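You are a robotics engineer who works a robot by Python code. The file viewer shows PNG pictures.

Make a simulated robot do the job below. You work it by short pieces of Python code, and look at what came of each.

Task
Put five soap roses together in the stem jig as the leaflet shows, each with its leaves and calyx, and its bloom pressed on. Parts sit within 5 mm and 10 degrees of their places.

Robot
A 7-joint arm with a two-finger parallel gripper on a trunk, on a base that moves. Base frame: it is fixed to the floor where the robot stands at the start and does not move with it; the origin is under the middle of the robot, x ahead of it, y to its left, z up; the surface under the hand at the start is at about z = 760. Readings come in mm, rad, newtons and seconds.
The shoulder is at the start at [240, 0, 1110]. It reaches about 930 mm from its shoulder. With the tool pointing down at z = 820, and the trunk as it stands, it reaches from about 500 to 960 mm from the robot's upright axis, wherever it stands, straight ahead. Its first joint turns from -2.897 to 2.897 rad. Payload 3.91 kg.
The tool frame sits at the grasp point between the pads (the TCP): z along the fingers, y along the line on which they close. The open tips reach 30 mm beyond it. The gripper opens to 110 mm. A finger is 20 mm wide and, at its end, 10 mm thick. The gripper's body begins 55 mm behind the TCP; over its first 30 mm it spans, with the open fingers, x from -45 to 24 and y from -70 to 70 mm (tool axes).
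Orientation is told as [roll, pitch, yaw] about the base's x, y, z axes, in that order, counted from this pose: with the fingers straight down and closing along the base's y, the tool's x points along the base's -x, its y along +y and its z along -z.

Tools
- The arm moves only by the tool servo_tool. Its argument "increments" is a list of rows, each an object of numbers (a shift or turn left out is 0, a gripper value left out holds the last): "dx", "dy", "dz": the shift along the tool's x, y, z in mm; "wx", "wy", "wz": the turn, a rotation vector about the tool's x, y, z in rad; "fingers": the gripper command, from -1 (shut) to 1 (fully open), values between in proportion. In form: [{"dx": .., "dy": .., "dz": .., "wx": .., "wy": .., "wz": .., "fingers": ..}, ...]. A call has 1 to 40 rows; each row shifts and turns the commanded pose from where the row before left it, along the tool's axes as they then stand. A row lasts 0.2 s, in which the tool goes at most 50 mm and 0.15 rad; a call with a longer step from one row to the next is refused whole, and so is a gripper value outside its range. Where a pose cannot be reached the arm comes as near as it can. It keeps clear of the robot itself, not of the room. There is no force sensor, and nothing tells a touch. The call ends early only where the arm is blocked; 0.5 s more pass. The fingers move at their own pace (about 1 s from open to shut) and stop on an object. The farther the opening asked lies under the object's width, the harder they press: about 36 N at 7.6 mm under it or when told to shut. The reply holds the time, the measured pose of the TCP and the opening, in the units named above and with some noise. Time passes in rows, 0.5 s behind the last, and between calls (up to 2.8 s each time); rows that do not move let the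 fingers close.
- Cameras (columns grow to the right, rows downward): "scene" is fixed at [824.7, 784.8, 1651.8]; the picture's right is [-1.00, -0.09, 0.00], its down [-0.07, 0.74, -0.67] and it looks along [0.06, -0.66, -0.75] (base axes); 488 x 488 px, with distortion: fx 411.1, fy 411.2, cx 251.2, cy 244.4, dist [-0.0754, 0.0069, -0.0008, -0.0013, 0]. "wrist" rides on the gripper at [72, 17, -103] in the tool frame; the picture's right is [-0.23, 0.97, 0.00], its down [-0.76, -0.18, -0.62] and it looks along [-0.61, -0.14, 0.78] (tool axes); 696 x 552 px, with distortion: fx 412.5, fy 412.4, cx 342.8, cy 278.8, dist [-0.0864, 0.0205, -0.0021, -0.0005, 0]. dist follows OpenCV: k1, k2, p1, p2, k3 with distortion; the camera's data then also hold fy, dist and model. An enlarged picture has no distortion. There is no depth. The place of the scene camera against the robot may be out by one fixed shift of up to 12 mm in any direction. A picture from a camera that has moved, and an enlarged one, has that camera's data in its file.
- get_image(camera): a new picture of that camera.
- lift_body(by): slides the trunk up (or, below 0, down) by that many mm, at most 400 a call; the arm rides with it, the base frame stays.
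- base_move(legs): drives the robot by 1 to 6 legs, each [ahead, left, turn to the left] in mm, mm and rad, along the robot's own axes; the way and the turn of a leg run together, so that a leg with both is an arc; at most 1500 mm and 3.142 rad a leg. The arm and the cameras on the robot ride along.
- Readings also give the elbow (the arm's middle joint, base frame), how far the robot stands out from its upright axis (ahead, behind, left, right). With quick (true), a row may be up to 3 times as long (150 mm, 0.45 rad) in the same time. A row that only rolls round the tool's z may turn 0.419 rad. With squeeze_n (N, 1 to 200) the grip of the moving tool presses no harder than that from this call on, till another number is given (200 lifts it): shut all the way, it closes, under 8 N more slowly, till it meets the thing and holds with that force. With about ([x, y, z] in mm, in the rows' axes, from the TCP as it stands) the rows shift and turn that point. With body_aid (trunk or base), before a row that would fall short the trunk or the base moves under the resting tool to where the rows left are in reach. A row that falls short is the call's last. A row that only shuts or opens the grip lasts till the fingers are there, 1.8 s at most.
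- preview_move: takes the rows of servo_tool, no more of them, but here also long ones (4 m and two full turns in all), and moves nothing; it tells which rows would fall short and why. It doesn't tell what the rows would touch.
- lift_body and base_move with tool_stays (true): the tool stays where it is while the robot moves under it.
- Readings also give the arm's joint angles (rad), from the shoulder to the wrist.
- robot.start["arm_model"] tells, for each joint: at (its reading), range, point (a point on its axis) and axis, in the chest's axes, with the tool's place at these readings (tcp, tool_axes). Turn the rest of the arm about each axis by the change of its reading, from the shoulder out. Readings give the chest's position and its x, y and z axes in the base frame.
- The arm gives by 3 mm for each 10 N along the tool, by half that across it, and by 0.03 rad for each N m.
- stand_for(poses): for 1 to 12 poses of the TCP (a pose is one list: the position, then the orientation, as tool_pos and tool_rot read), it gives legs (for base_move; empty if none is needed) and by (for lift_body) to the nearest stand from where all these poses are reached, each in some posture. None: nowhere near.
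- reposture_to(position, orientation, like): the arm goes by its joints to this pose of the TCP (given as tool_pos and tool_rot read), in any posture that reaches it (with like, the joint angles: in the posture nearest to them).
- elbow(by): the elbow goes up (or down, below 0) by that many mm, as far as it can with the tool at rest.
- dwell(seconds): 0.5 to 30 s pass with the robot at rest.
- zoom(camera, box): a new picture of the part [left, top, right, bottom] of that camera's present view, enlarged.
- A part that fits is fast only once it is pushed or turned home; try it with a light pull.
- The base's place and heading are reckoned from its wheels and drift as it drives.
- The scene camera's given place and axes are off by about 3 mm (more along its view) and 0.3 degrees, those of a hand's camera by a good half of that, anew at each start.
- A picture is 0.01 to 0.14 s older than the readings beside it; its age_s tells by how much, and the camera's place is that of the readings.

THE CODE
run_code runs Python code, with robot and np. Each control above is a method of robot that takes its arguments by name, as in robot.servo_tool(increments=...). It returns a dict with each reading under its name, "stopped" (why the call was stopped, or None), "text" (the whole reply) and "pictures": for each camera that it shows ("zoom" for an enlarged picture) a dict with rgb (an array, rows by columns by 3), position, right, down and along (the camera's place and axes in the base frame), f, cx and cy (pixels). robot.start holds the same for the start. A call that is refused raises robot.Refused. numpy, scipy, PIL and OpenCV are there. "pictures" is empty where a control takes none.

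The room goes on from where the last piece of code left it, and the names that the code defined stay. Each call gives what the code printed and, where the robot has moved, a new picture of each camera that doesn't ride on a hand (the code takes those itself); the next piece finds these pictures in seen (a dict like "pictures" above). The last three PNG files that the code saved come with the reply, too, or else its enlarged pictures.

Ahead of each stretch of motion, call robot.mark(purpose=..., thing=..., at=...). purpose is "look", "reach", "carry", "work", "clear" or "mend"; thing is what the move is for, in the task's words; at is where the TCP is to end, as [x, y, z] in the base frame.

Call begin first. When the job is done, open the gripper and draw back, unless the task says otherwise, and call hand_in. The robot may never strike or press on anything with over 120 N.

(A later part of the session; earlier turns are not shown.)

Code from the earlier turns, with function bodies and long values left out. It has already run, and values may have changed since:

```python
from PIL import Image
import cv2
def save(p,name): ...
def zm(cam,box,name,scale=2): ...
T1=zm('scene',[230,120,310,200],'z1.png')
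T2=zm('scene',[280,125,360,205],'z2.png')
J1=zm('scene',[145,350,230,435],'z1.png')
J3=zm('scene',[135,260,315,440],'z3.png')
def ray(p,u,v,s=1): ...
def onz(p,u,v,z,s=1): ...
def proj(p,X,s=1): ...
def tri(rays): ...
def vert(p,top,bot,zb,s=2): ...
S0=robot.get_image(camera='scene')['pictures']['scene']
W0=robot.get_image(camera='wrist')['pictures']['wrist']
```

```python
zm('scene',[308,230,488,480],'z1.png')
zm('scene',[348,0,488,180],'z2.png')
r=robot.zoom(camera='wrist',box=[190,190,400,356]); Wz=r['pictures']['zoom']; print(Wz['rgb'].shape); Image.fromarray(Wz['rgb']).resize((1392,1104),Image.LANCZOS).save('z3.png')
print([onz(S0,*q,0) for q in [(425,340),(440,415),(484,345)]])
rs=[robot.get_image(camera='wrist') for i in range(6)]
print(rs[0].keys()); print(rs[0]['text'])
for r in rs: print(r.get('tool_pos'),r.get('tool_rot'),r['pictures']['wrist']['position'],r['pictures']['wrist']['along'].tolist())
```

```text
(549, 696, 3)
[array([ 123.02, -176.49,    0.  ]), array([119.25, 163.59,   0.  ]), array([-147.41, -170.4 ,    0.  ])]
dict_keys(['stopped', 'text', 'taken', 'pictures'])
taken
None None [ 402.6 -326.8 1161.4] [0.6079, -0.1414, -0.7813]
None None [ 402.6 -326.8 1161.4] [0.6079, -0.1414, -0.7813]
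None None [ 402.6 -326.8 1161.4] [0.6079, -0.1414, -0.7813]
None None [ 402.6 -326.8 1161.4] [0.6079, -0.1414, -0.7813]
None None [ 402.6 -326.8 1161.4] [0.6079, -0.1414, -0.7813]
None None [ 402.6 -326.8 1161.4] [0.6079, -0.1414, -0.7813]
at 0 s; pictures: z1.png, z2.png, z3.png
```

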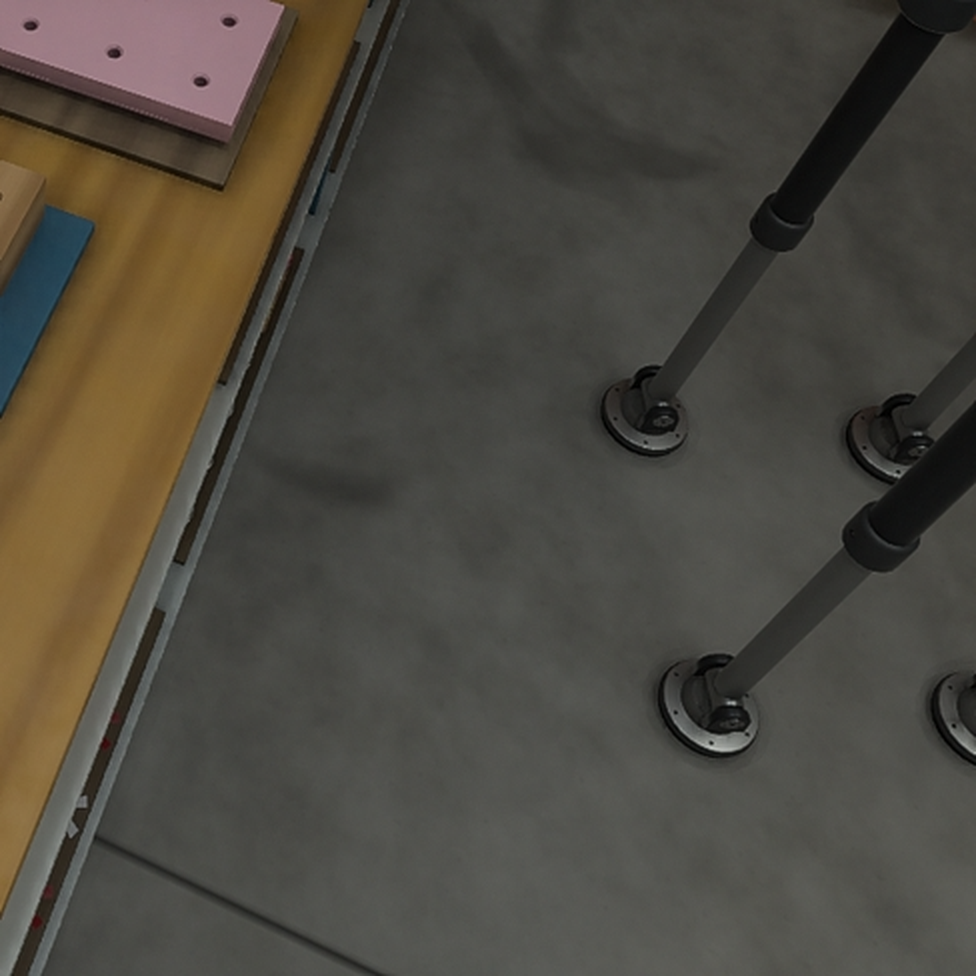

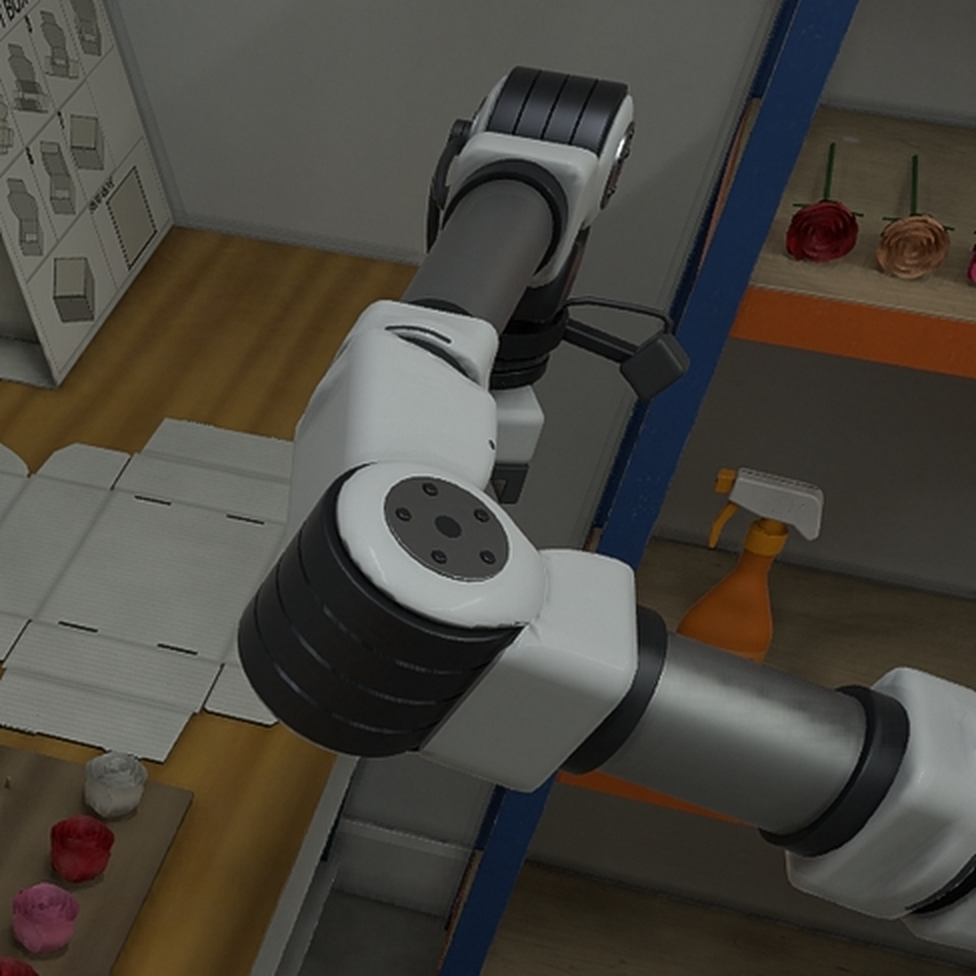

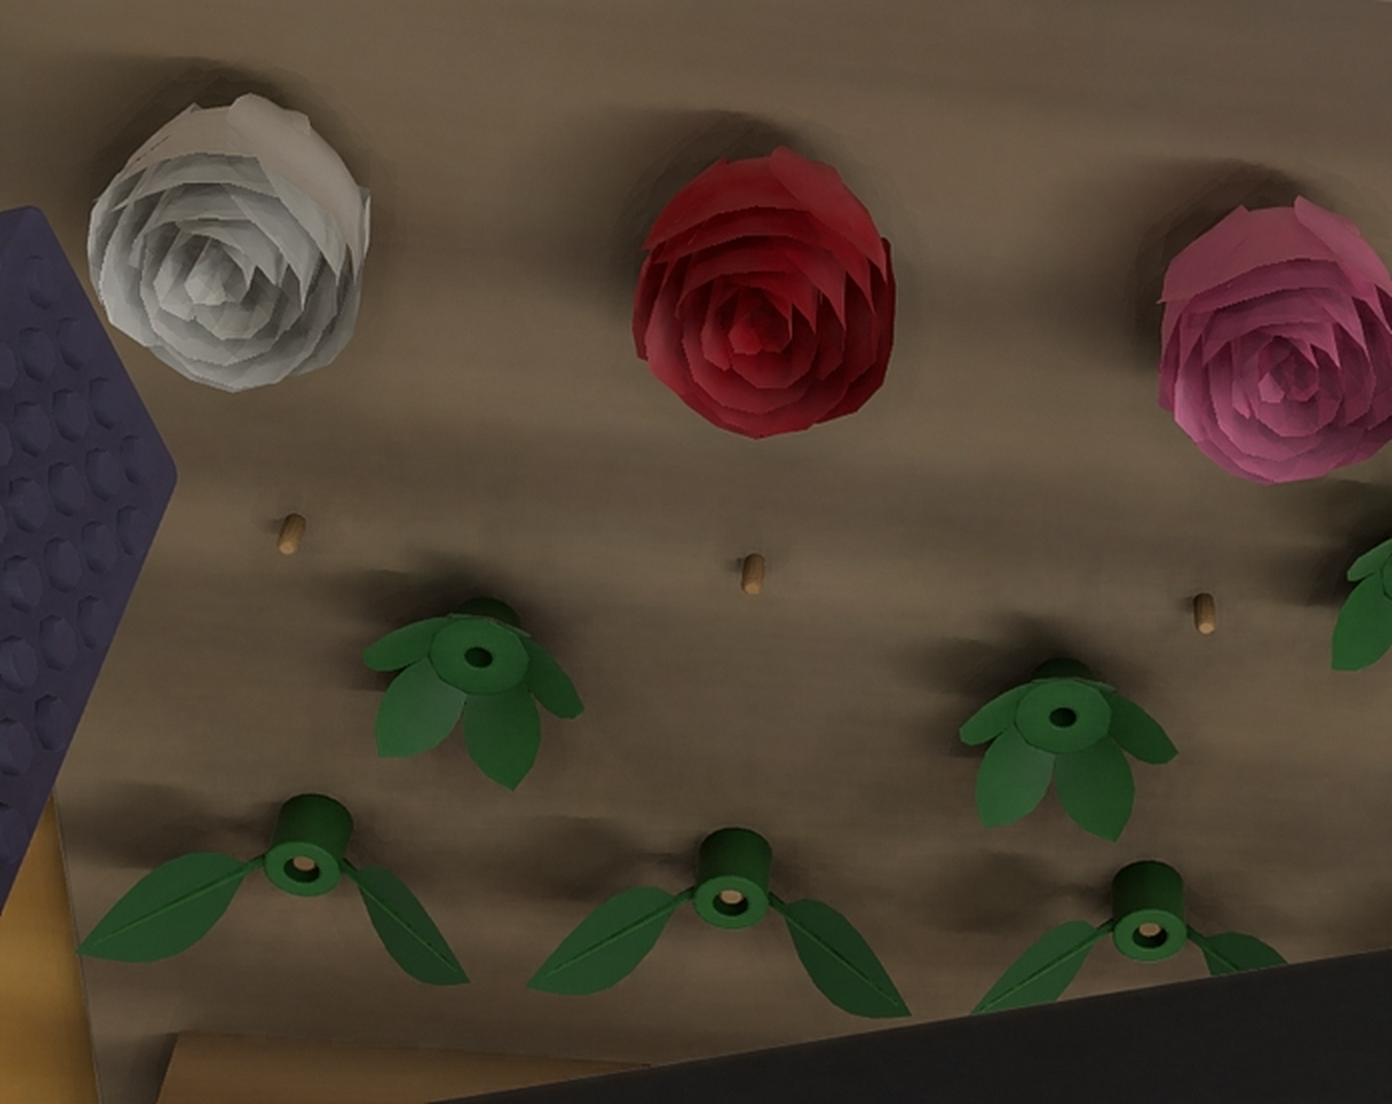

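```python
from scipy.spatial.transform import Rotation as Rot
from scipy.optimize import least_squares
AM=robot.start['arm_model']
q0=np.array(AM['at']); QR=np.array(AM['range']); PT=np.array(AM['point']); AX=np.array(AM['axis']); AX/=np.linalg.norm(AX,axis=1)[:,None]
R0=np.diag([-1.,1,-1])
def fk(q):
    R=np.eye(3); t=np.zeros(3); pts=[];axs=[]
    for i in range(7):
        pts.append(R@PT[i]+t); axs.append(R@AX[i])
        Ri=Rot.from_rotvec(AX[i]*(q[i]-q0[i])).as_matrix()
        t=R@(PT[i]-Ri@PT[i])+t; R=R@Ri
    return R@np.array(AM['tcp'])+t, R@R0, np.array(pts), np.array(axs)
def rpy2R(r): return Rot.from_euler('xyz',r).as_matrix()@R0
def R2rpy(R): return Rot.from_matrix(R@R0.T).as_euler('xyz')
def ik(p,R,q,it=60):
    q=q.copy(); mid=QR.mean(1); half=(QR[:,1]-QR[:,0])/2
    for k in range(it):
        P,Rc,pts,axs=fk(q)
        e=np.r_[(p-P)/300,Rot.from_matrix(R@Rc.T).as_rotvec()]
        J=np.vstack([np.cross(axs,P-pts).T/300,axs.T])
        Jp=J.T@np.linalg.inv(J@J.T+1e-4*np.eye(6))
        dq=Jp@e+(np.eye(7)-Jp@J)@(-0.05*((q-mid)/half)**3)
        m=np.abs(dq).max(); dq*=min(1,0.2/max(m,1e-9))
        q=np.clip(q+dq,QR[:,0],QR[:,1])
    return q,np.linalg.norm(e[:3])*300
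ang=np.arctan2(-0.33,0.944); print(ang)
Nn=np.array([np.cos(ang),np.sin(ang),0]); Uu=np.array([-np.sin(ang),np.cos(ang),0])
def nu(n,u,z): return Nn*n+Uu*u+np.array([0,0,z])
def tonu(p): return np.array([p@Nn,p@Uu,p[2]])
for name,p in [('jig1',[986,474,810]),('jig5',[878,167,810]),('rack1',[928,-266,806]),('rack5',[815,-588,806])]: print(name,tonu(np.array(p,float)))
for yaw in (0,np.pi/2,-np.pi/2):
  print('yaw',yaw)
  bn,bu=210,180
  q=q0.copy()
  for (n,u,z) in [(965,50,1000),(965,-290,980),(881,-284,800),(730,-289,800),(730,50,800),(775,240,1050),(775,444,1020),(775,772,1020),(775,772,930)]:
    p=np.array([n-bn-140,u-bu,z-1110.]); q,e=ik(p,rpy2R([0,0,yaw]),q)
    print((n,u,z),q,round(e,1),fk(q)[2][3])
poses=[list(nu(*a))+[0,0,ang+np.pi/2] for a in [(965,50,1000),(965,-290,1020),(965,-290,960),(881,-284,800),(730,-289,800),(730,50,800),(775,444,1020),(775,772,1040),(775,772,930)]]
print(robot.stand_for(poses=poses)['text'])
```

```text
-0.33629728283080884
jig1 [774.35 772.82 810.  ]
jig5 [773.71 447.38 810.  ]
rack1 [963.79  55.14 806.  ]
rack5 [ 963.38 -286.12  806.  ]
yaw 0
(965, 50, 1000) [-0.59  1.73  1.47  1.65  1.4   1.65  2.07] 0.0 [414.22 168.86  59.97]
(965, -290, 980) [0.39 1.68 1.56 0.69 1.5  1.66 2.05] 0.0 [ 417.2  -169.12   40.34]
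(881, -284, 800) [0.24 1.46 1.7  1.15 1.62 1.41 1.73] 0.0 [ 438.44 -119.48  -45.04]
(730, -289, 800) [0.24 1.49 1.75 1.58 1.66 1.39 1.3 ] 0.0 [ 439.67 -118.8   -36.77]
(730, 50, 800) [-0.74  1.58  1.93  2.4   1.83  1.33  1.45] 0.0 [387.76 218.95  -9.98]
(775, 240, 1050) [-1.37  1.76  1.2   2.29  1.18  1.71  2.16] 0.0 [202.31 337.58  80.1 ]
(775, 444, 1020) [-1.72  1.69  1.33  2.05  1.35  1.73  2.78] 0.0 [ 81.27 357.47  52.04]
(775, 772, 1020) [-1.5   1.7   1.44  0.85  1.56  1.75  3.  ] 0.0 [161.29 352.92  50.37]
(775, 772, 930) [-1.53  1.6   1.54  0.93  1.57  1.61  3.  ] 0.0 [149.32 358.18  10.76]
yaw 1.5707963267948966
(965, 50, 1000) [-0.59  1.76  1.5   1.65  1.38  1.62  0.5 ] 0.0 [412.18 168.54  70.58]
(965, -290, 980) [0.39 1.69 1.58 0.69 1.49 1.65 0.48] 0.0 [ 417.05 -169.04   41.82]
(881, -284, 800) [0.24 1.46 1.7  1.15 1.62 1.41 0.16] 0.0 [ 438.44 -119.48  -45.05]
(730, -289, 800) [ 0.24  1.48  1.75  1.58  1.66  1.39 -0.27] 0.0 [ 439.64 -118.61  -37.71]
(730, 50, 800) [-0.75  1.56  1.92  2.4   1.84  1.35 -0.12] 0.0 [386.37 220.44 -15.52]
(775, 240, 1050) [-1.39  1.82  1.22  2.29  1.16  1.66  0.61] 0.0 [193.9  334.66 100.14]
(775, 444, 1020) [-1.73  1.76  1.37  2.05  1.31  1.66  1.23] 0.0 [ 76.65 353.05  75.21]
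(775, 772, 1020) [-1.5   1.73  1.52  0.85  1.48  1.71  2.21] 0.0 [160.37 351.53  60.22]
(775, 772, 930) [-1.53  1.62  1.58  0.93  1.52  1.59  2.18] 0.0 [149.3  357.95  16.94]
yaw -1.5707963267948966
(965, 50, 1000) [-0.57  1.58  1.34  1.65  1.54  1.8   3.  ] 0.0 [421.86 164.58  12.7 ]
(965, -290, 980) [0.39 1.66 1.5  0.69 1.57 1.68 3.  ] 0.0 [ 417.69 -169.47   34.59]
(881, -284, 800) [0.25 1.48 1.74 1.15 1.58 1.38 3.  ] 0.0 [ 438.9  -120.76  -37.48]
(730, -289, 800) [0.25 1.51 1.78 1.58 1.63 1.36 2.87] 0.0 [ 439.85 -120.59  -28.33]
(730, 50, 800) [-0.7   1.69  1.97  2.4   1.8   1.21  2.99] 0.0 [396.04 205.94  28.17]
(775, 240, 1050) [-1.16  1.36  0.99  2.26  1.3   2.01  3.  ] 30.4 [270.76 314.01 -55.53]
(775, 444, 1020) [-1.6   1.39  1.13  2.02  1.51  2.01  3.  ] 13.1 [122.95 357.41 -50.78]
(775, 772, 1020) [-1.5   1.68  1.4   0.86  1.59  1.77  3.  ] 1.8 [159.98 353.83  45.29]
(775, 772, 930) [-1.53  1.59  1.53  0.93  1.58  1.62  3.  ] 0.4 [149.18 358.24   9.35]
legs: None
by: None
at 0 s; pictures: scene
```

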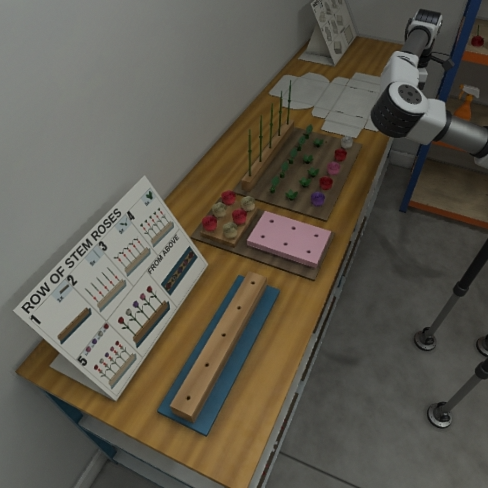

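```python
def row(p0,Ra,p1,Rb,f=None):
    d=Ra.T@(p1-p0); w=Rot.from_matrix(Ra.T@Rb).as_rotvec()
    r=dict(dx=float(d[0]),dy=float(d[1]),dz=float(d[2]),wx=float(w[0]),wy=float(w[1]),wz=float(w[2]))
    if f is not None: r['fingers']=float(f)
    return r
pc=np.array(robot.start['tool_pos']); Rc=rpy2R(robot.start['tool_rot'])
def emu(bn,bu,pts,yaw=np.pi/2):
    rows=[];p=pc.copy();R=Rc.copy()
    for (n,u,z) in pts:
        p1=np.array([n-bn,u-bu,z]); R1=rpy2R([0,0,yaw]); rows.append(row(p,R,p1,R1)); p,R=p1,R1
    return robot.preview_move(increments=rows)['text']
print(emu(220,190,[(965,55,1040),(965,-286,1040),(965,-286,960),(965,-286,1040),(775,447,1040),(775,773,1040),(775,773,930)]))
print(emu(220,190,[(881,-284,900),(881,-284,795),(730,-289,795),(730,50,795),(730,50,1060),(775,447,1060),(775,773,1060)]))
# table edge
print([tonu(onz(J3,*q,760,2)) for q in [(722,972),(975,340)]])
print([tonu(onz(W0,*q,760)) for q in [(0,64),(350,95),(690,139)]])
for pts in ([(965,50,1000),(965,-290,1020),(730,-289,800)],[(775,444,1020),(775,772,1040)],[(965,-290,1000),(775,772,1000)]):
  print(robot.stand_for(poses=[list(nu(*a))+[0,0,ang+np.pi/2] for a in pts])['text'])
```

```text
every row is in reach
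every row is in reach
[array([592.57, 768.48, 760.  ]), array([592.98, 463.84, 760.  ])]
[array([ 588.71, -482.88,  760.  ]), array([ 588.83, -157.76,  760.  ]), array([585.97, 195.98, 760.  ])]
legs: [[150.0, -225.0, 0.0]]
by: 0.0
legs: [[300.0, 150.0, 0.0]]
by: 0.0
legs: None
by: None
at 0 s; pictures: scene
```

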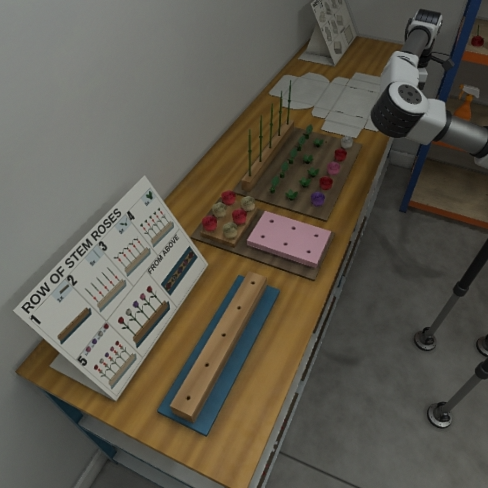

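```python
Wa=zm('wrist',[320,250,436,342],'z1.png')
Wb=zm('wrist',[430,250,546,342],'z2.png')
Sc=zm('scene',[280,160,330,210],'z3.png')
print(Wa['rgb'].shape,Wa['f'],Sc['f'])
```

```text
(549, 696, 3) 2444.2 3975.3
at 0 s; pictures: z1.png, z2.png, z3.png
```

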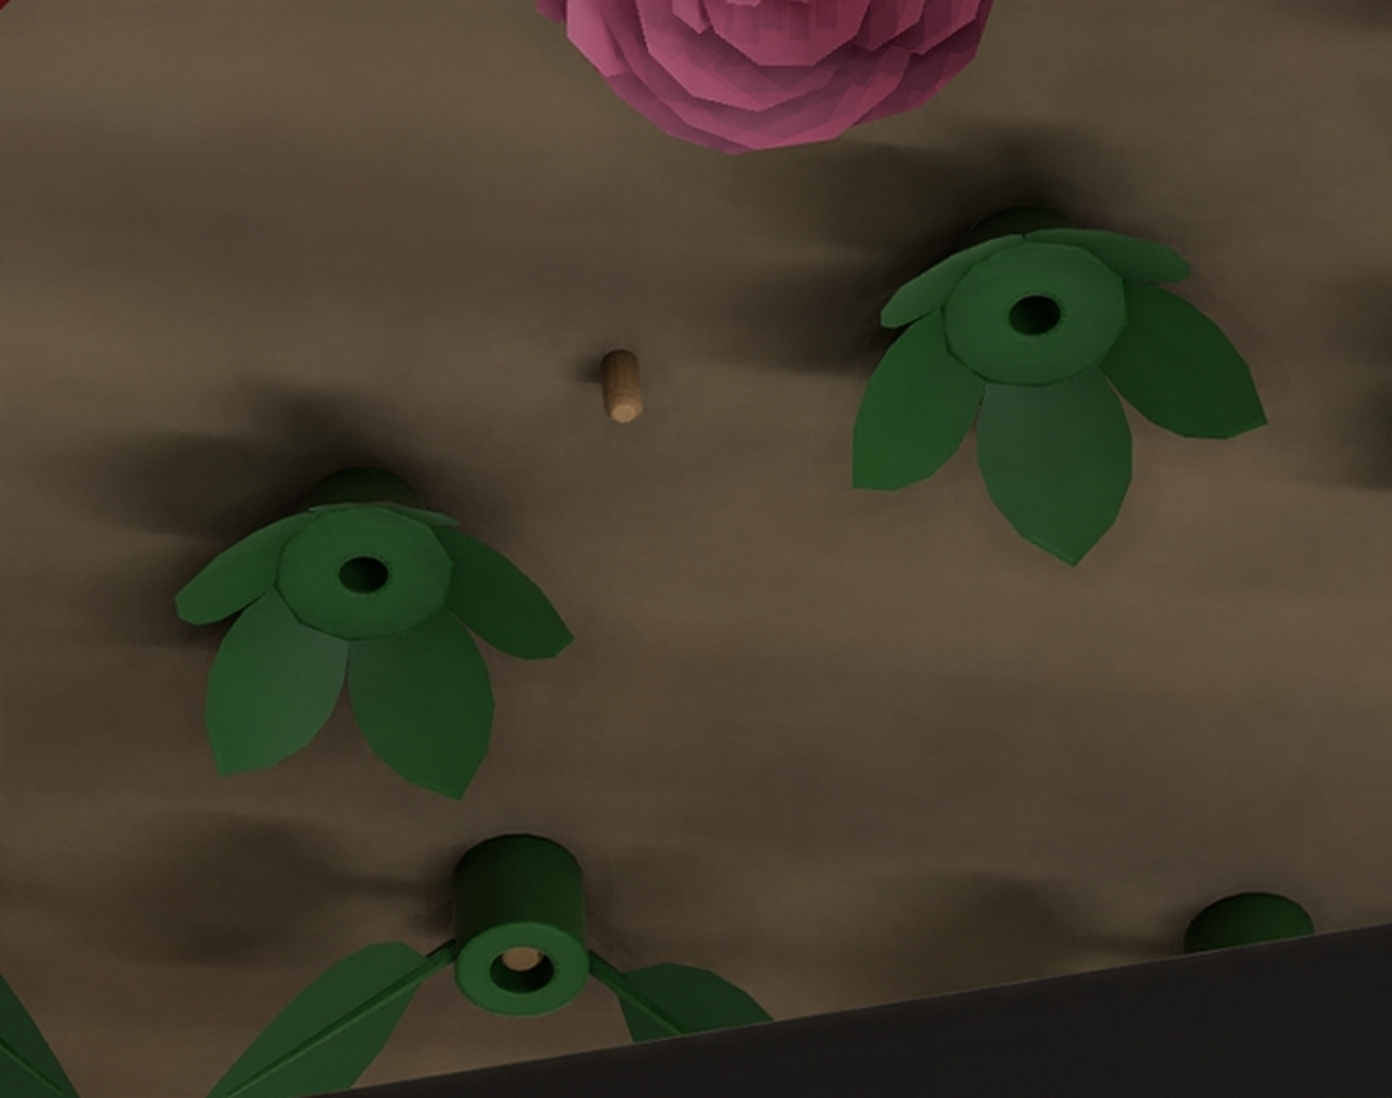

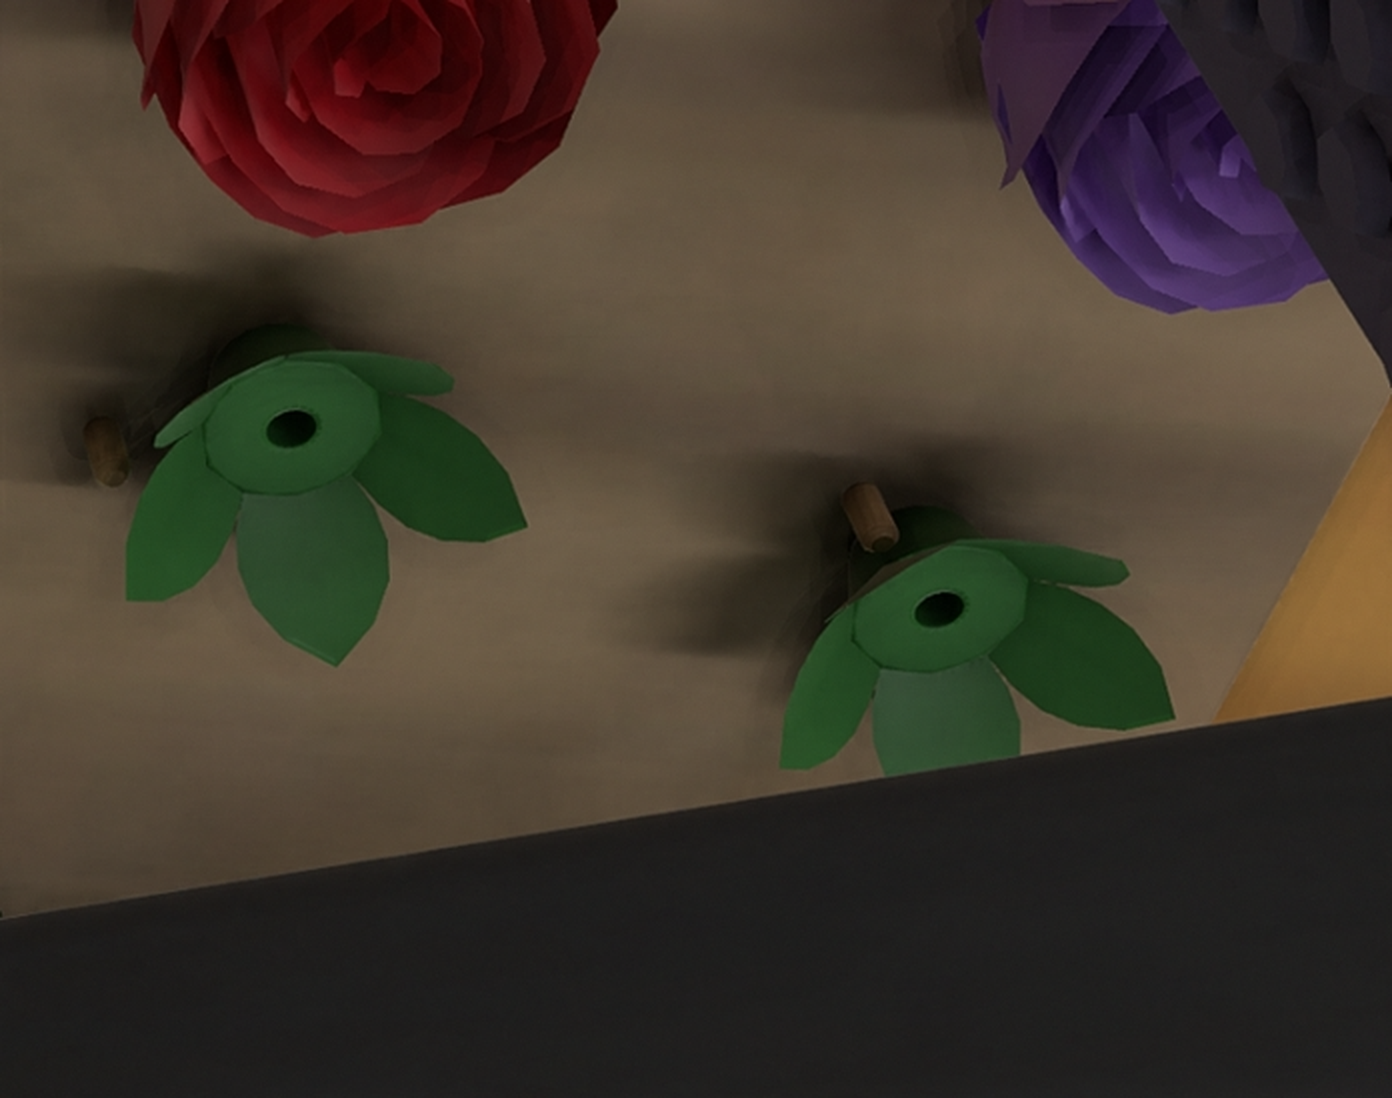

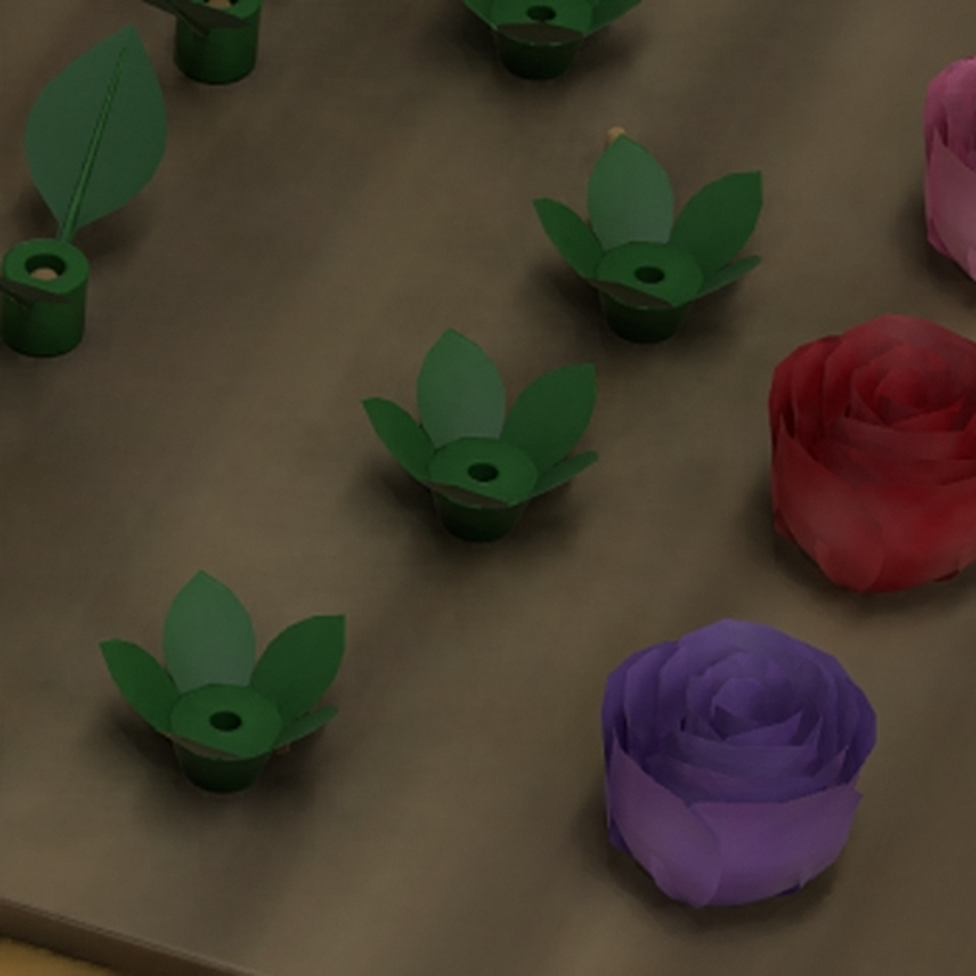

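```python
pairs={'c3':((Wa,1034,314),(Sc,649,274)),'c3t1':((Wa,853,488),(Sc,624,135)),'c3t2':((Wa,1075,565),(Sc,534,199)),'c3t3':((Wa,883,323),(Sc,761,172)),'c3t4':((Wa,1190,270),(Sc,760,258)),
'c2':((Wb,291,427),(Sc,483,472)),'c2t1':((Wb,127,600),(Sc,450,329)),'c2t2':((Wb,337,666),(Sc,362,401)),'c1':((Wb,939,608),(Sc,226,720)),
'c4':((Wa,363,574),(T2,336,438)),'c5':((Wz,478,657),(T2,465,240)),'peg5top':((Wz,287,548),(T2,560,202)),'peg5bot':((Wz,294,521),(T2,559,222)),'peg4top':((Wz,751,588),(T2,474,352)),'peg4bot':((Wz,753,561),(T2,473,372)),
'l3':((Wa,521,969),(T2,136,426)),'l3bot':((Wa,519,882),(T2,133,466)),'l4':((Wz,731,901),(T2,236,271)),'l4tipA':((Wz,528,987),(T2,283,131)),'l4tipB':((Wz,911,1016),(T2,176,262))}
def pr(k,s):
    a,b=pairs[k]; o1,d1=ray(a[0],a[1],a[2],2); o2,d2=ray(b[0],b[1],b[2],2); return [(o1,d1),(o2+s,d2)]
def res(s):
    out=[]
    for k in pairs:
        (o1,d1),(o2,d2)=pr(k,s); n=np.cross(d1,d2); out.append((o2-o1)@n/np.linalg.norm(n))
    return np.r_[out,0.02*s]
sol=least_squares(res,np.zeros(3)); print(sol.x,sol.fun)
for k in pairs:
    X,e=tri(pr(k,sol.x)); print(k,tonu(X),e)
def size(p,a,b,X,s=2):
    o,d1=ray(p,*a,s); o,d2=ray(p,*b,s); return np.linalg.norm(d1-d2)*np.linalg.norm(X-o)
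X=tri(pr('l3',sol.x))[0]; print('sleeve od',size(Wa,(455,969),(589,969),X),'id',size(Wa,(490,969),(553,969),X))
X=tri(pr('c3',sol.x))[0]; print('calyx top od',size(Wa,(944,314),(1127,314),X),'id',size(Wa,(1009,314),(1060,314),X), 'bot',size(Sc,(607,320),(683,320),X))
X=np.array([928,-271,900.]); print('stem',size(T1,(230,300),(253,300),X),size(T1,(234,150),(250,150),X),size(T1,(220,381),(264,381),X),'rackhole',size(T1,(222,679),(261,679),np.array([928,-271,806.])))
X=np.array([986,474,810.]); print('jig hole',size(J1,(480,543),(517,543),X),size(J1,(468,540),(527,540),X))
X=np.array([677,-273,786.]); print('bloom',size(T2,(475,700),(640,700),X))
```

```text
[ -9.3  -28.29 -22.09] [-0.81  0.16 -0.5   3.2   0.04 -0.68 -0.07 -0.32 -0.55 -0.21  0.74 -0.12 -0.28 -0.02 -0.23 -0.06  0.18  0.67  0.85 -1.98 -0.19 -0.57 -0.44]
c3 [777.94 -68.91 782.27] [0.41, 0.41]
c3t1 [790.14 -85.96 795.96] [0.08, 0.08]
c3t2 [797.75 -62.39 796.39] [0.25, 0.25]
c3t3 [767.22 -86.79 796.5 ] [1.6, 1.6]
c3t4 [757.88 -60.12 799.04] [0.02, 0.02]
c2 [785.96  -8.18 782.67] [0.34, 0.34]
c2t1 [799.16 -24.57 796.28] [0.04, 0.04]
c2t2 [805.72  -0.69 796.59] [0.16, 0.16]
c1 [802.46  67.05 783.34] [0.28, 0.28]
c4 [ 818.85 -130.77  781.91] [0.11, 0.11]
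c5 [ 817.   -239.71  780.63] [0.37, 0.37]
peg5top [ 798.08 -274.3   777.37] [0.06, 0.06]
peg5bot [ 797.4  -274.49  770.34] [0.14, 0.14]
peg4top [ 797.46 -190.44  778.53] [0.01, 0.01]
peg4bot [ 796.86 -190.67  771.49] [0.11, 0.11]
l3 [ 870.47 -107.25  786.02] [0.03, 0.03]
l3bot [ 870.28 -106.92  772.62] [0.09, 0.09]
l4 [ 871.16 -190.36  785.29] [0.34, 0.34]
l4tipA [ 872.23 -226.59  810.66] [0.43, 0.43]
l4tipB [ 877.44 -154.03  808.07] [0.99, 0.99]
sleeve od 14.653609756243004 id 6.889944430910143
calyx top od 17.87635881674095 id 4.982975658799589 bot 13.023813081085159
stem 5.86291290098261 4.048647456167717 11.25703779754466 rackhole 10.531476377435967
jig hole 6.831831601376689 10.895537700734536
bloom 44.059448737559414
at 0 s; pictures: none, as the robot has not moved
```

```python
Fa=zm('wrist',[130,205,246,297],'z1.png')
Fb=zm('wrist',[470,135,586,227],'z2.png')
from PIL import ImageDraw
Rt=rpy2R(robot.start['tool_rot']); Pt=np.array(robot.start['tool_pos'])
print('cam in tool',Rt.T@(W0['position']-Pt),[ (Rt.T@W0[k]).tolist() for k in('right','down','along')])
for p,nm,sg in((Fa,'z1.png',-1),(Fb,'z2.png',1)):
    im=Image.open(nm); im=im.point(lambda v:min(255,int(255*(v/255)**0.7))); d=ImageDraw.Draw(im)
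    for x in(-10,10):
      for y in (55,65):
        for z in (30,20,0):
            u,v=proj(p,Pt+Rt@np.array([x,sg*y,z]),2); d.ellipse([u-4,v-4,u+4,v+4],outline='red'); d.text((u+5,v),f'{x},{y},{z}',fill='red')
    im.save(nm)
```

```text
cam in tool [  72.9   16.9 -103. ] [[-0.2275, 0.9738, -0.0008], [-0.7608, -0.1781, -0.6241], [-0.6079, -0.1414, 0.7813]]
at 0 s; pictures: z1.png, z2.png
```

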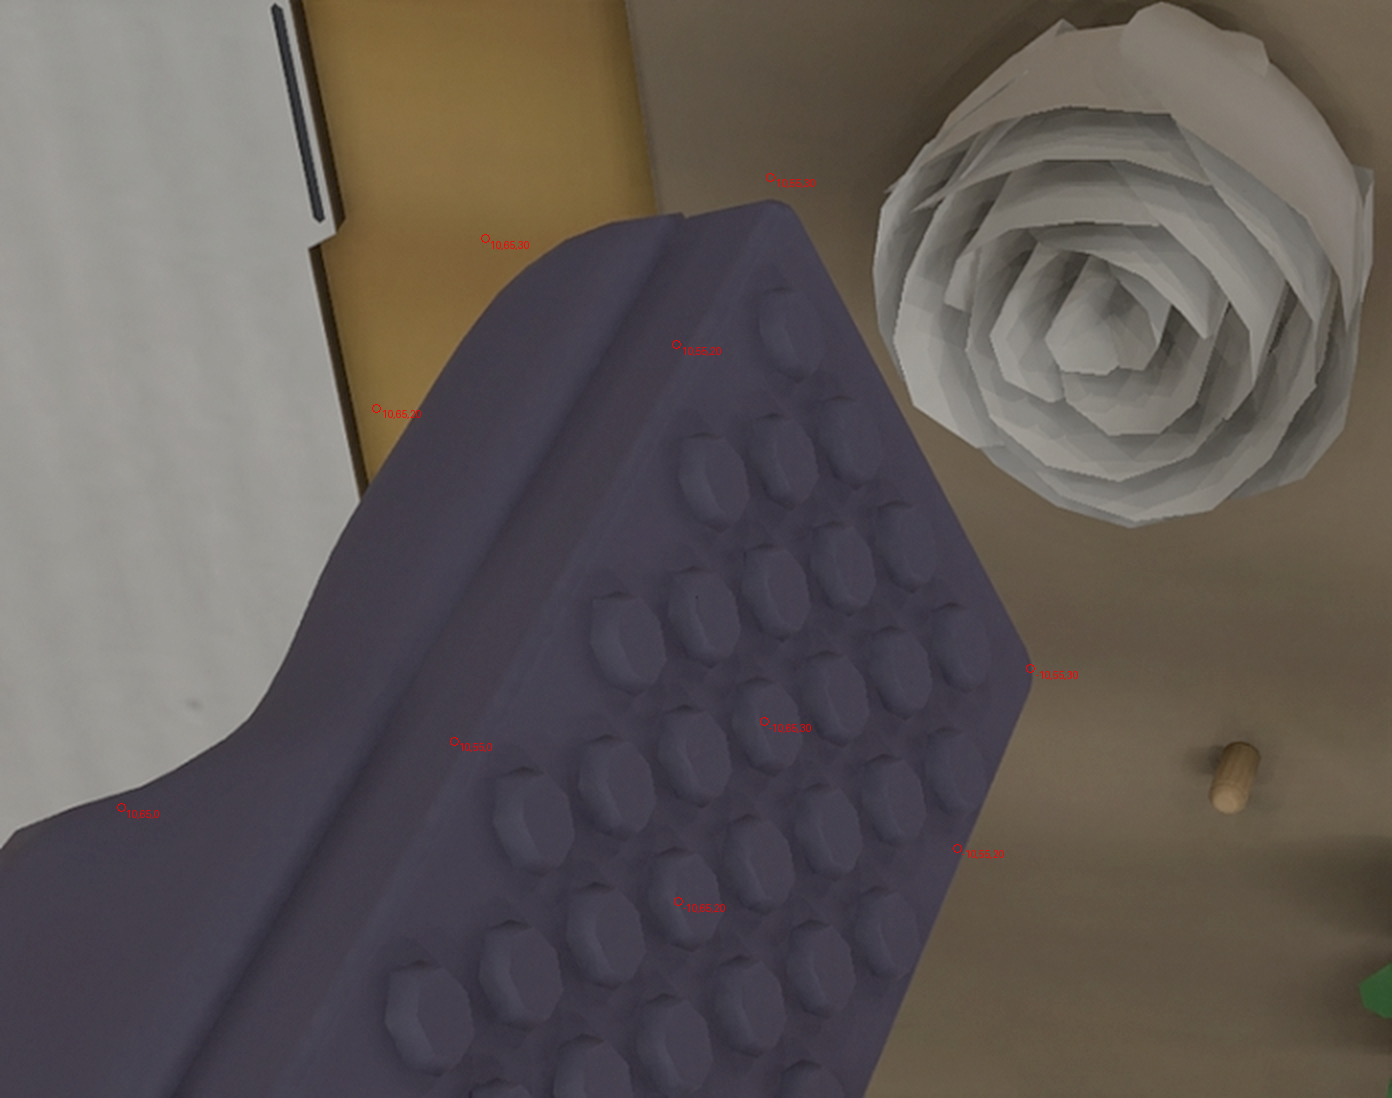

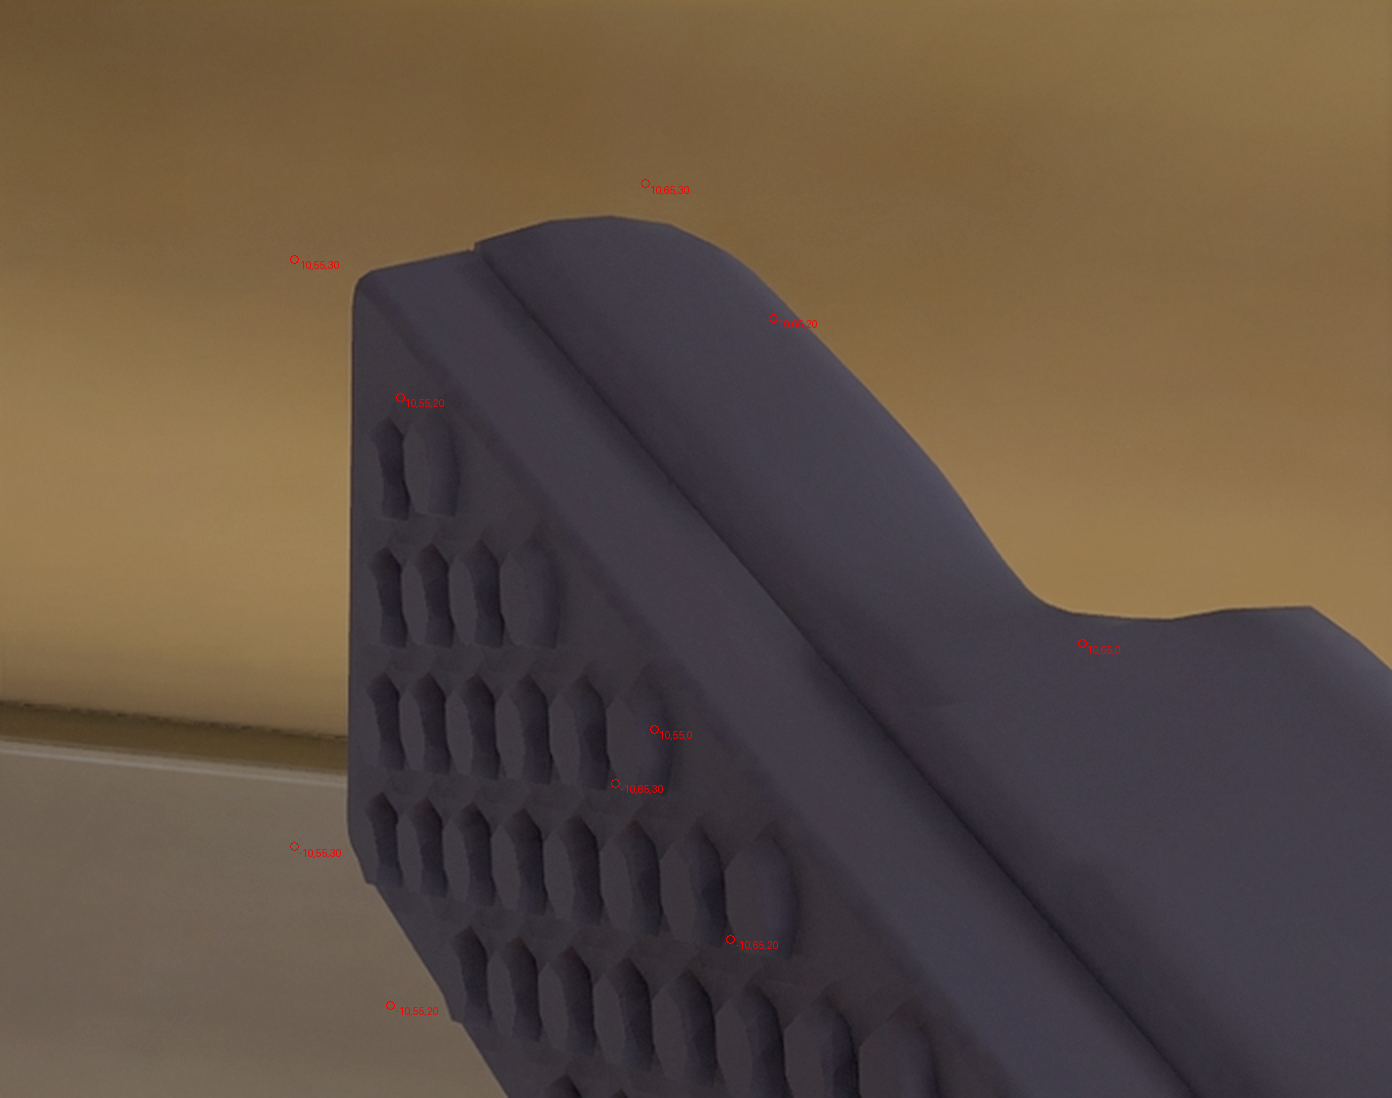

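```python
th=ang+0.002
tgt=nu(220,190,0)[:2]-np.array([4.2,-0.1])
c,s=np.cos(0.002),np.sin(0.002); tgt=np.array([[c,-s],[s,c]])@tgt
V=np.array([[np.sin(th)/th,-(1-np.cos(th))/th],[(1-np.cos(th))/th,np.sin(th)/th]])
leg=np.linalg.solve(V,tgt); print(leg,th)
robot.mark(purpose='reach',thing='first stem',at=[float(v) for v in nu(964,55,1030)])
r=robot.base_move(legs=[[float(leg[0]),float(leg[1]),float(th)]]); print(r['text']); last=r
print(r['pictures'].keys())
r=robot.get_image(camera='wrist'); W1=r['pictures']['wrist']; save(W1,'w.png')
print(tonu(np.r_[last['robot x, y, heading'][:2],0]),tonu(np.array(last['tool_pos'])))
```

```text
[245.53 150.84] -0.33429728283080884
time_s: 2.3
tool_pos: [597.9, -377.0, 1057.7]
tool_rot: [0.001, -0.001, -0.337]
grip_width: 110.0
joint angles: [-0.084, 1.817, 1.307, 2.016, 1.232, 1.695, 1.155]
elbow: [815.8, -96.9, 1208.0]
trunk travel left (down, up): [-625.0, 57.0]
robot x, y, heading: [261.2, 105.1, -0.335]
stands out: [660.0, 340.0, 340.0, 414.0]
chest position: [395.2, 58.3, 1108.9]
chest axes: [[0.9437, -0.3307, -0.0003], [0.3307, 0.9437, -0.0001], [0.0003, 0.0, 1.0]]
dict_keys([])
[211.89 185.41   0.  ] [ 688.82 -158.58 1057.7 ]
at 2 s; pictures: scene, w.png
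```

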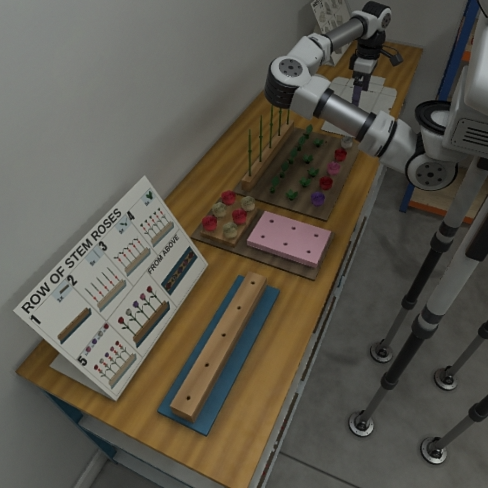

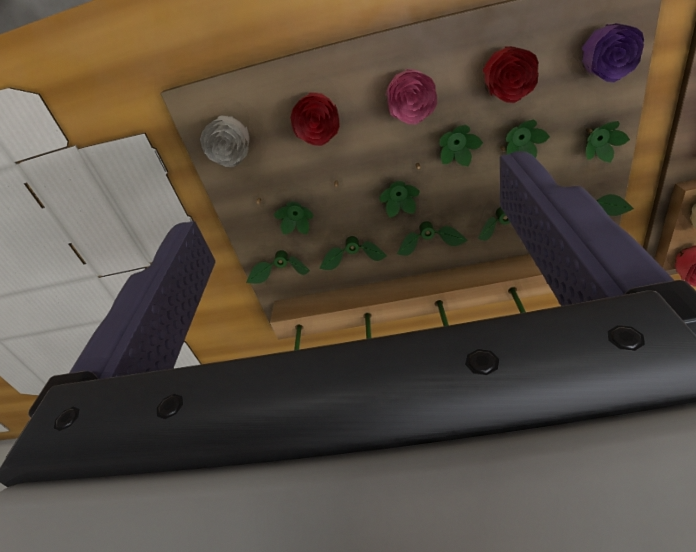

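```python
def camtool(p,r):
    Rt=rpy2R(r['tool_rot']); Pt=np.array(r['tool_pos'])
    return Rt.T@(p['position']-Pt), Rt.T@np.array([p['right'],p['down'],p['along']]).T
np.set_printoptions(precision=4)
print(camtool(W0,robot.start)); print(camtool(W1,last)); print(last['tool_pos'],last['tool_rot'],last['joint angles'])
np.set_printoptions(precision=2)
CUR={'scene':S0}
def zat(cam,X,half=25,minw=None):
    """enlarged picture about base point X, half = half width in mm"""
    p=CUR[cam]; u,v=proj(p,X); dist=np.dot(X-p['position'],p['along'])
    H,Wd=p['rgb'].shape[:2]
    hw=max(half*p['f']/dist,(minw or Wd/6)/2); hh=hw*H/Wd
    u=np.clip(u,hw,Wd-hw); v=np.clip(v,hh,H-hh)
    return robot.zoom(camera=cam,box=[int(round(u-hw)),int(round(v-hh)),int(round(u+hw)),int(round(v+hh))])['pictures']['zoom']
def crop(p,X,half,out=400,gam=0.7):
    """sub-picture (with own camera data) centred on X"""
    u,v=proj(p,X); dist=np.dot(X-p['position'],p['along']); hw=half*p['f']/dist; s=out/(2*hw)
    M=np.array([[s,0,out/2-s*u],[0,s,out/2-s*v]])
    q=dict(p); q['rgb']=cv2.warpAffine(p['rgb'],M,(out,out),flags=cv2.INTER_CUBIC); q['f']=p['f']*s; q['cx']=s*p['cx']+M[0,2]; q['cy']=s*p['cy']+M[1,2]
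    if 'fy' in q: q['fy']=p['fy']*s
    return q
def montage(ps,name,cols=3,gam=0.7,marks=None,grid=True):
    h,w=ps[0]['rgb'].shape[:2]; rows=(len(ps)+cols-1)//cols
    im=Image.new('RGB',(w*cols,h*rows))
    for i,p in enumerate(ps):
        t=Image.fromarray((255*(p['rgb']/255.)**gam).astype(np.uint8)); d=ImageDraw.Draw(t)
        if grid:
            for k in range(0,w,50): d.line([k,0,k,6],fill='yellow'); d.text((k+2,6),str(k),fill='yellow')
            for k in range(50,h,50): d.line([0,k,6,k],fill='yellow'); d.text((8,k-5),str(k),fill='yellow')
        if marks and marks[i] is not None:
            for (u,v) in marks[i]: d.ellipse([u-1,v-1,u+1,v+1],fill='red')
        im.paste(t,((i%cols)*w,(i//cols)*h))
    im.save(name)
CUR['wrist']=W1
guessC=[(811,62),(794,-15),(786,-77),(827,-139),(825,-248)]
guessL=[(880,55),(880,-30),(880,-115),(880,-200),(880,-285)]
for nm,q in [('c1',(604,141)),('c2',(526,137)),('c3',(458,141)),('c4',(398,196)),('c5',(293,214))]: print(nm,tonu(onz(W1,*q,778)))
for nm,q in [('l3',(428,232)),('l4',(353,245)),('l5',(281,261))]: print(nm,tonu(onz(W1,*q,780)))
for nm,q in [('r2',(513,291)),('r3',(440,303)),('r4',(368,316)),('r5',(299,328))]: print(nm,tonu(onz(W1,*q,806)))
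```

```text
(array([  72.9,   16.9, -103. ]), array([[-0.2275, -0.7608, -0.6079],
       [ 0.9738, -0.1781, -0.1414],
       [-0.0008, -0.6241,  0.7813]]))
(array([  71.7466,   16.4673, -105.2554]), array([[-0.2276, -0.7616, -0.6067],
       [ 0.9738, -0.1771, -0.143 ],
       [ 0.0014, -0.6234,  0.782 ]]))
[597.9, -377.0, 1057.7] [0.001, -0.001, -0.337] [-0.084, 1.817, 1.307, 2.016, 1.232, 1.695, 1.155]
c1 [807.46  74.67 778.  ]
c2 [787.49  -2.26 778.  ]
c3 [777.6  -67.02 778.  ]
c4 [ 822.63 -131.92  778.  ]
c5 [ 818.22 -243.86  778.  ]
l3 [ 872.12 -106.38  780.  ]
l4 [ 870.21 -189.97  780.  ]
l5 [ 872.87 -275.29  780.  ]
r2 [956.84 -20.51 806.  ]
r3 [ 955.59 -104.99  806.  ]
r4 [ 956.64 -190.98  806.  ]
r5 [ 957.38 -277.3   806.  ]
at 2 s; pictures: none, as the robot has not moved
```

```python
np.set_printoptions(precision=4)
r=robot.get_image(camera='wrist'); print(r['pictures']['wrist']['position'],r['pictures']['wrist']['along'],W1['position'])
for i in range(4):
    r=robot.dwell(seconds=0.5); p=robot.get_image(camera='wrist')['pictures']['wrist']
    print(r['time_s'],r['tool_pos'],r['tool_rot'],r['chest position'],r['robot x, y, heading'],r['joint angles'],p['position'],p['along'],camtool(p,r)[0])
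    last=r
np.set_printoptions(precision=2)
```

```text
[ 535.5 -337.8 1162.9] [ 0.5263 -0.3351 -0.7815] [ 535.5 -337.8 1162.9]
2.8 [598.0, -376.9, 1057.9] [0.001, -0.001, -0.337] [395.4, 58.4, 1109.0] [261.7, 105.3, -0.335] [-0.084, 1.817, 1.306, 2.016, 1.232, 1.695, 1.155] [ 535.5 -337.7 1163. ] [ 0.5265 -0.3352 -0.7813] [  71.8411   16.4341 -105.1555]
3.3 [598.1, -377.0, 1057.9] [0.001, -0.001, -0.337] [395.4, 58.4, 1108.9] [261.7, 105.3, -0.335] [-0.084, 1.817, 1.306, 2.016, 1.232, 1.695, 1.155] [ 535.6 -337.8 1163. ] [ 0.5265 -0.3352 -0.7813] [  71.8411   16.4341 -105.1555]
3.8 [598.1, -377.0, 1057.9] [0.001, -0.001, -0.337] [395.4, 58.4, 1108.9] [261.7, 105.3, -0.335] [-0.084, 1.817, 1.306, 2.016, 1.232, 1.695, 1.155] [ 535.6 -337.8 1163. ] [ 0.5265 -0.3352 -0.7813] [  71.8411   16.4341 -105.1555]
4.3 [598.1, -377.0, 1057.9] [0.001, -0.001, -0.337] [395.4, 58.4, 1108.9] [261.7, 105.3, -0.335] [-0.084, 1.817, 1.306, 2.016, 1.232, 1.695, 1.155] [ 535.6 -337.8 1163. ] [ 0.5265 -0.3352 -0.7813] [  71.8411   16.4341 -105.1555]
at 4 s; pictures: scene
```

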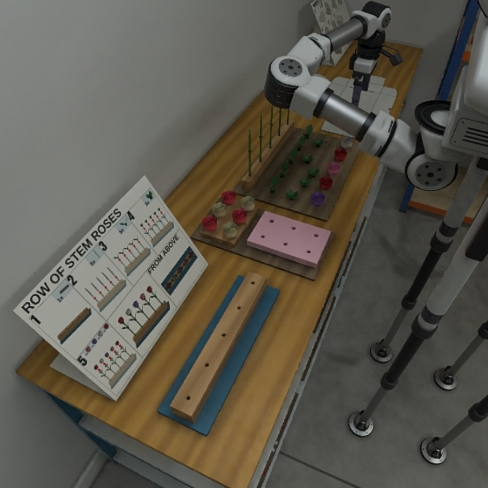

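```python
POSES=[]
def snap(r,tag):
    p=robot.get_image(camera='wrist')['pictures']['wrist']; CUR['wrist']=p
    d=dict(tag=tag,r={k:v for k,v in r.items() if k not in('pictures','text')},w=p,cmd=(CMD['p'].copy(),CMD['R'].copy()),z={})
    POSES.append(d); return d
CMD={'p':np.array(last['tool_pos']),'R':rpy2R(last['tool_rot'])}
P1=snap(last,'stand')
gC=[(807.5,74.7),(787.5,-2.3),(777.6,-67),(822.6,-132),(818.2,-243.9)]
ps=[]
for i,(n,u) in enumerate(gC):
    X=nu(n,u,778); z=zat('wrist',X); P1['z'][f'c{i+1}']=z; ps.append(crop(z,X,28,450))
for i,(n,u) in zip((3,4,5),[(872,-106),(871,-190),(872,-275)]):
    X=nu(n,u,780); z=zat('wrist',X); P1['z'][f'l{i}']=z; ps.append(crop(z,X,16,450))
X=nu(957,-277,806); z=zat('wrist',X); P1['z']['r5']=z; ps.append(crop(z,X,40,450))
montage(ps,'m.png'); M1=ps
ps=[]
for i,q in enumerate([(612,52),(511,74),(411,96),(315,118),(225,141)]):
    X=onz(W1,*q,790); print(tonu(X)); z=zat('wrist',X,35); P1['z'][f'b{i+1}']=z; ps.append(crop(z,X,30,450))
montage(ps,'m2.png'); M2=ps
```

```text
[722.54  64.42 790.  ]
[723.27 -20.55 790.  ]
[ 723.33 -106.53  790.  ]
[ 722.95 -192.51  790.  ]
[ 723.49 -279.03  790.  ]
at 4 s; pictures: m.png, m2.png
```

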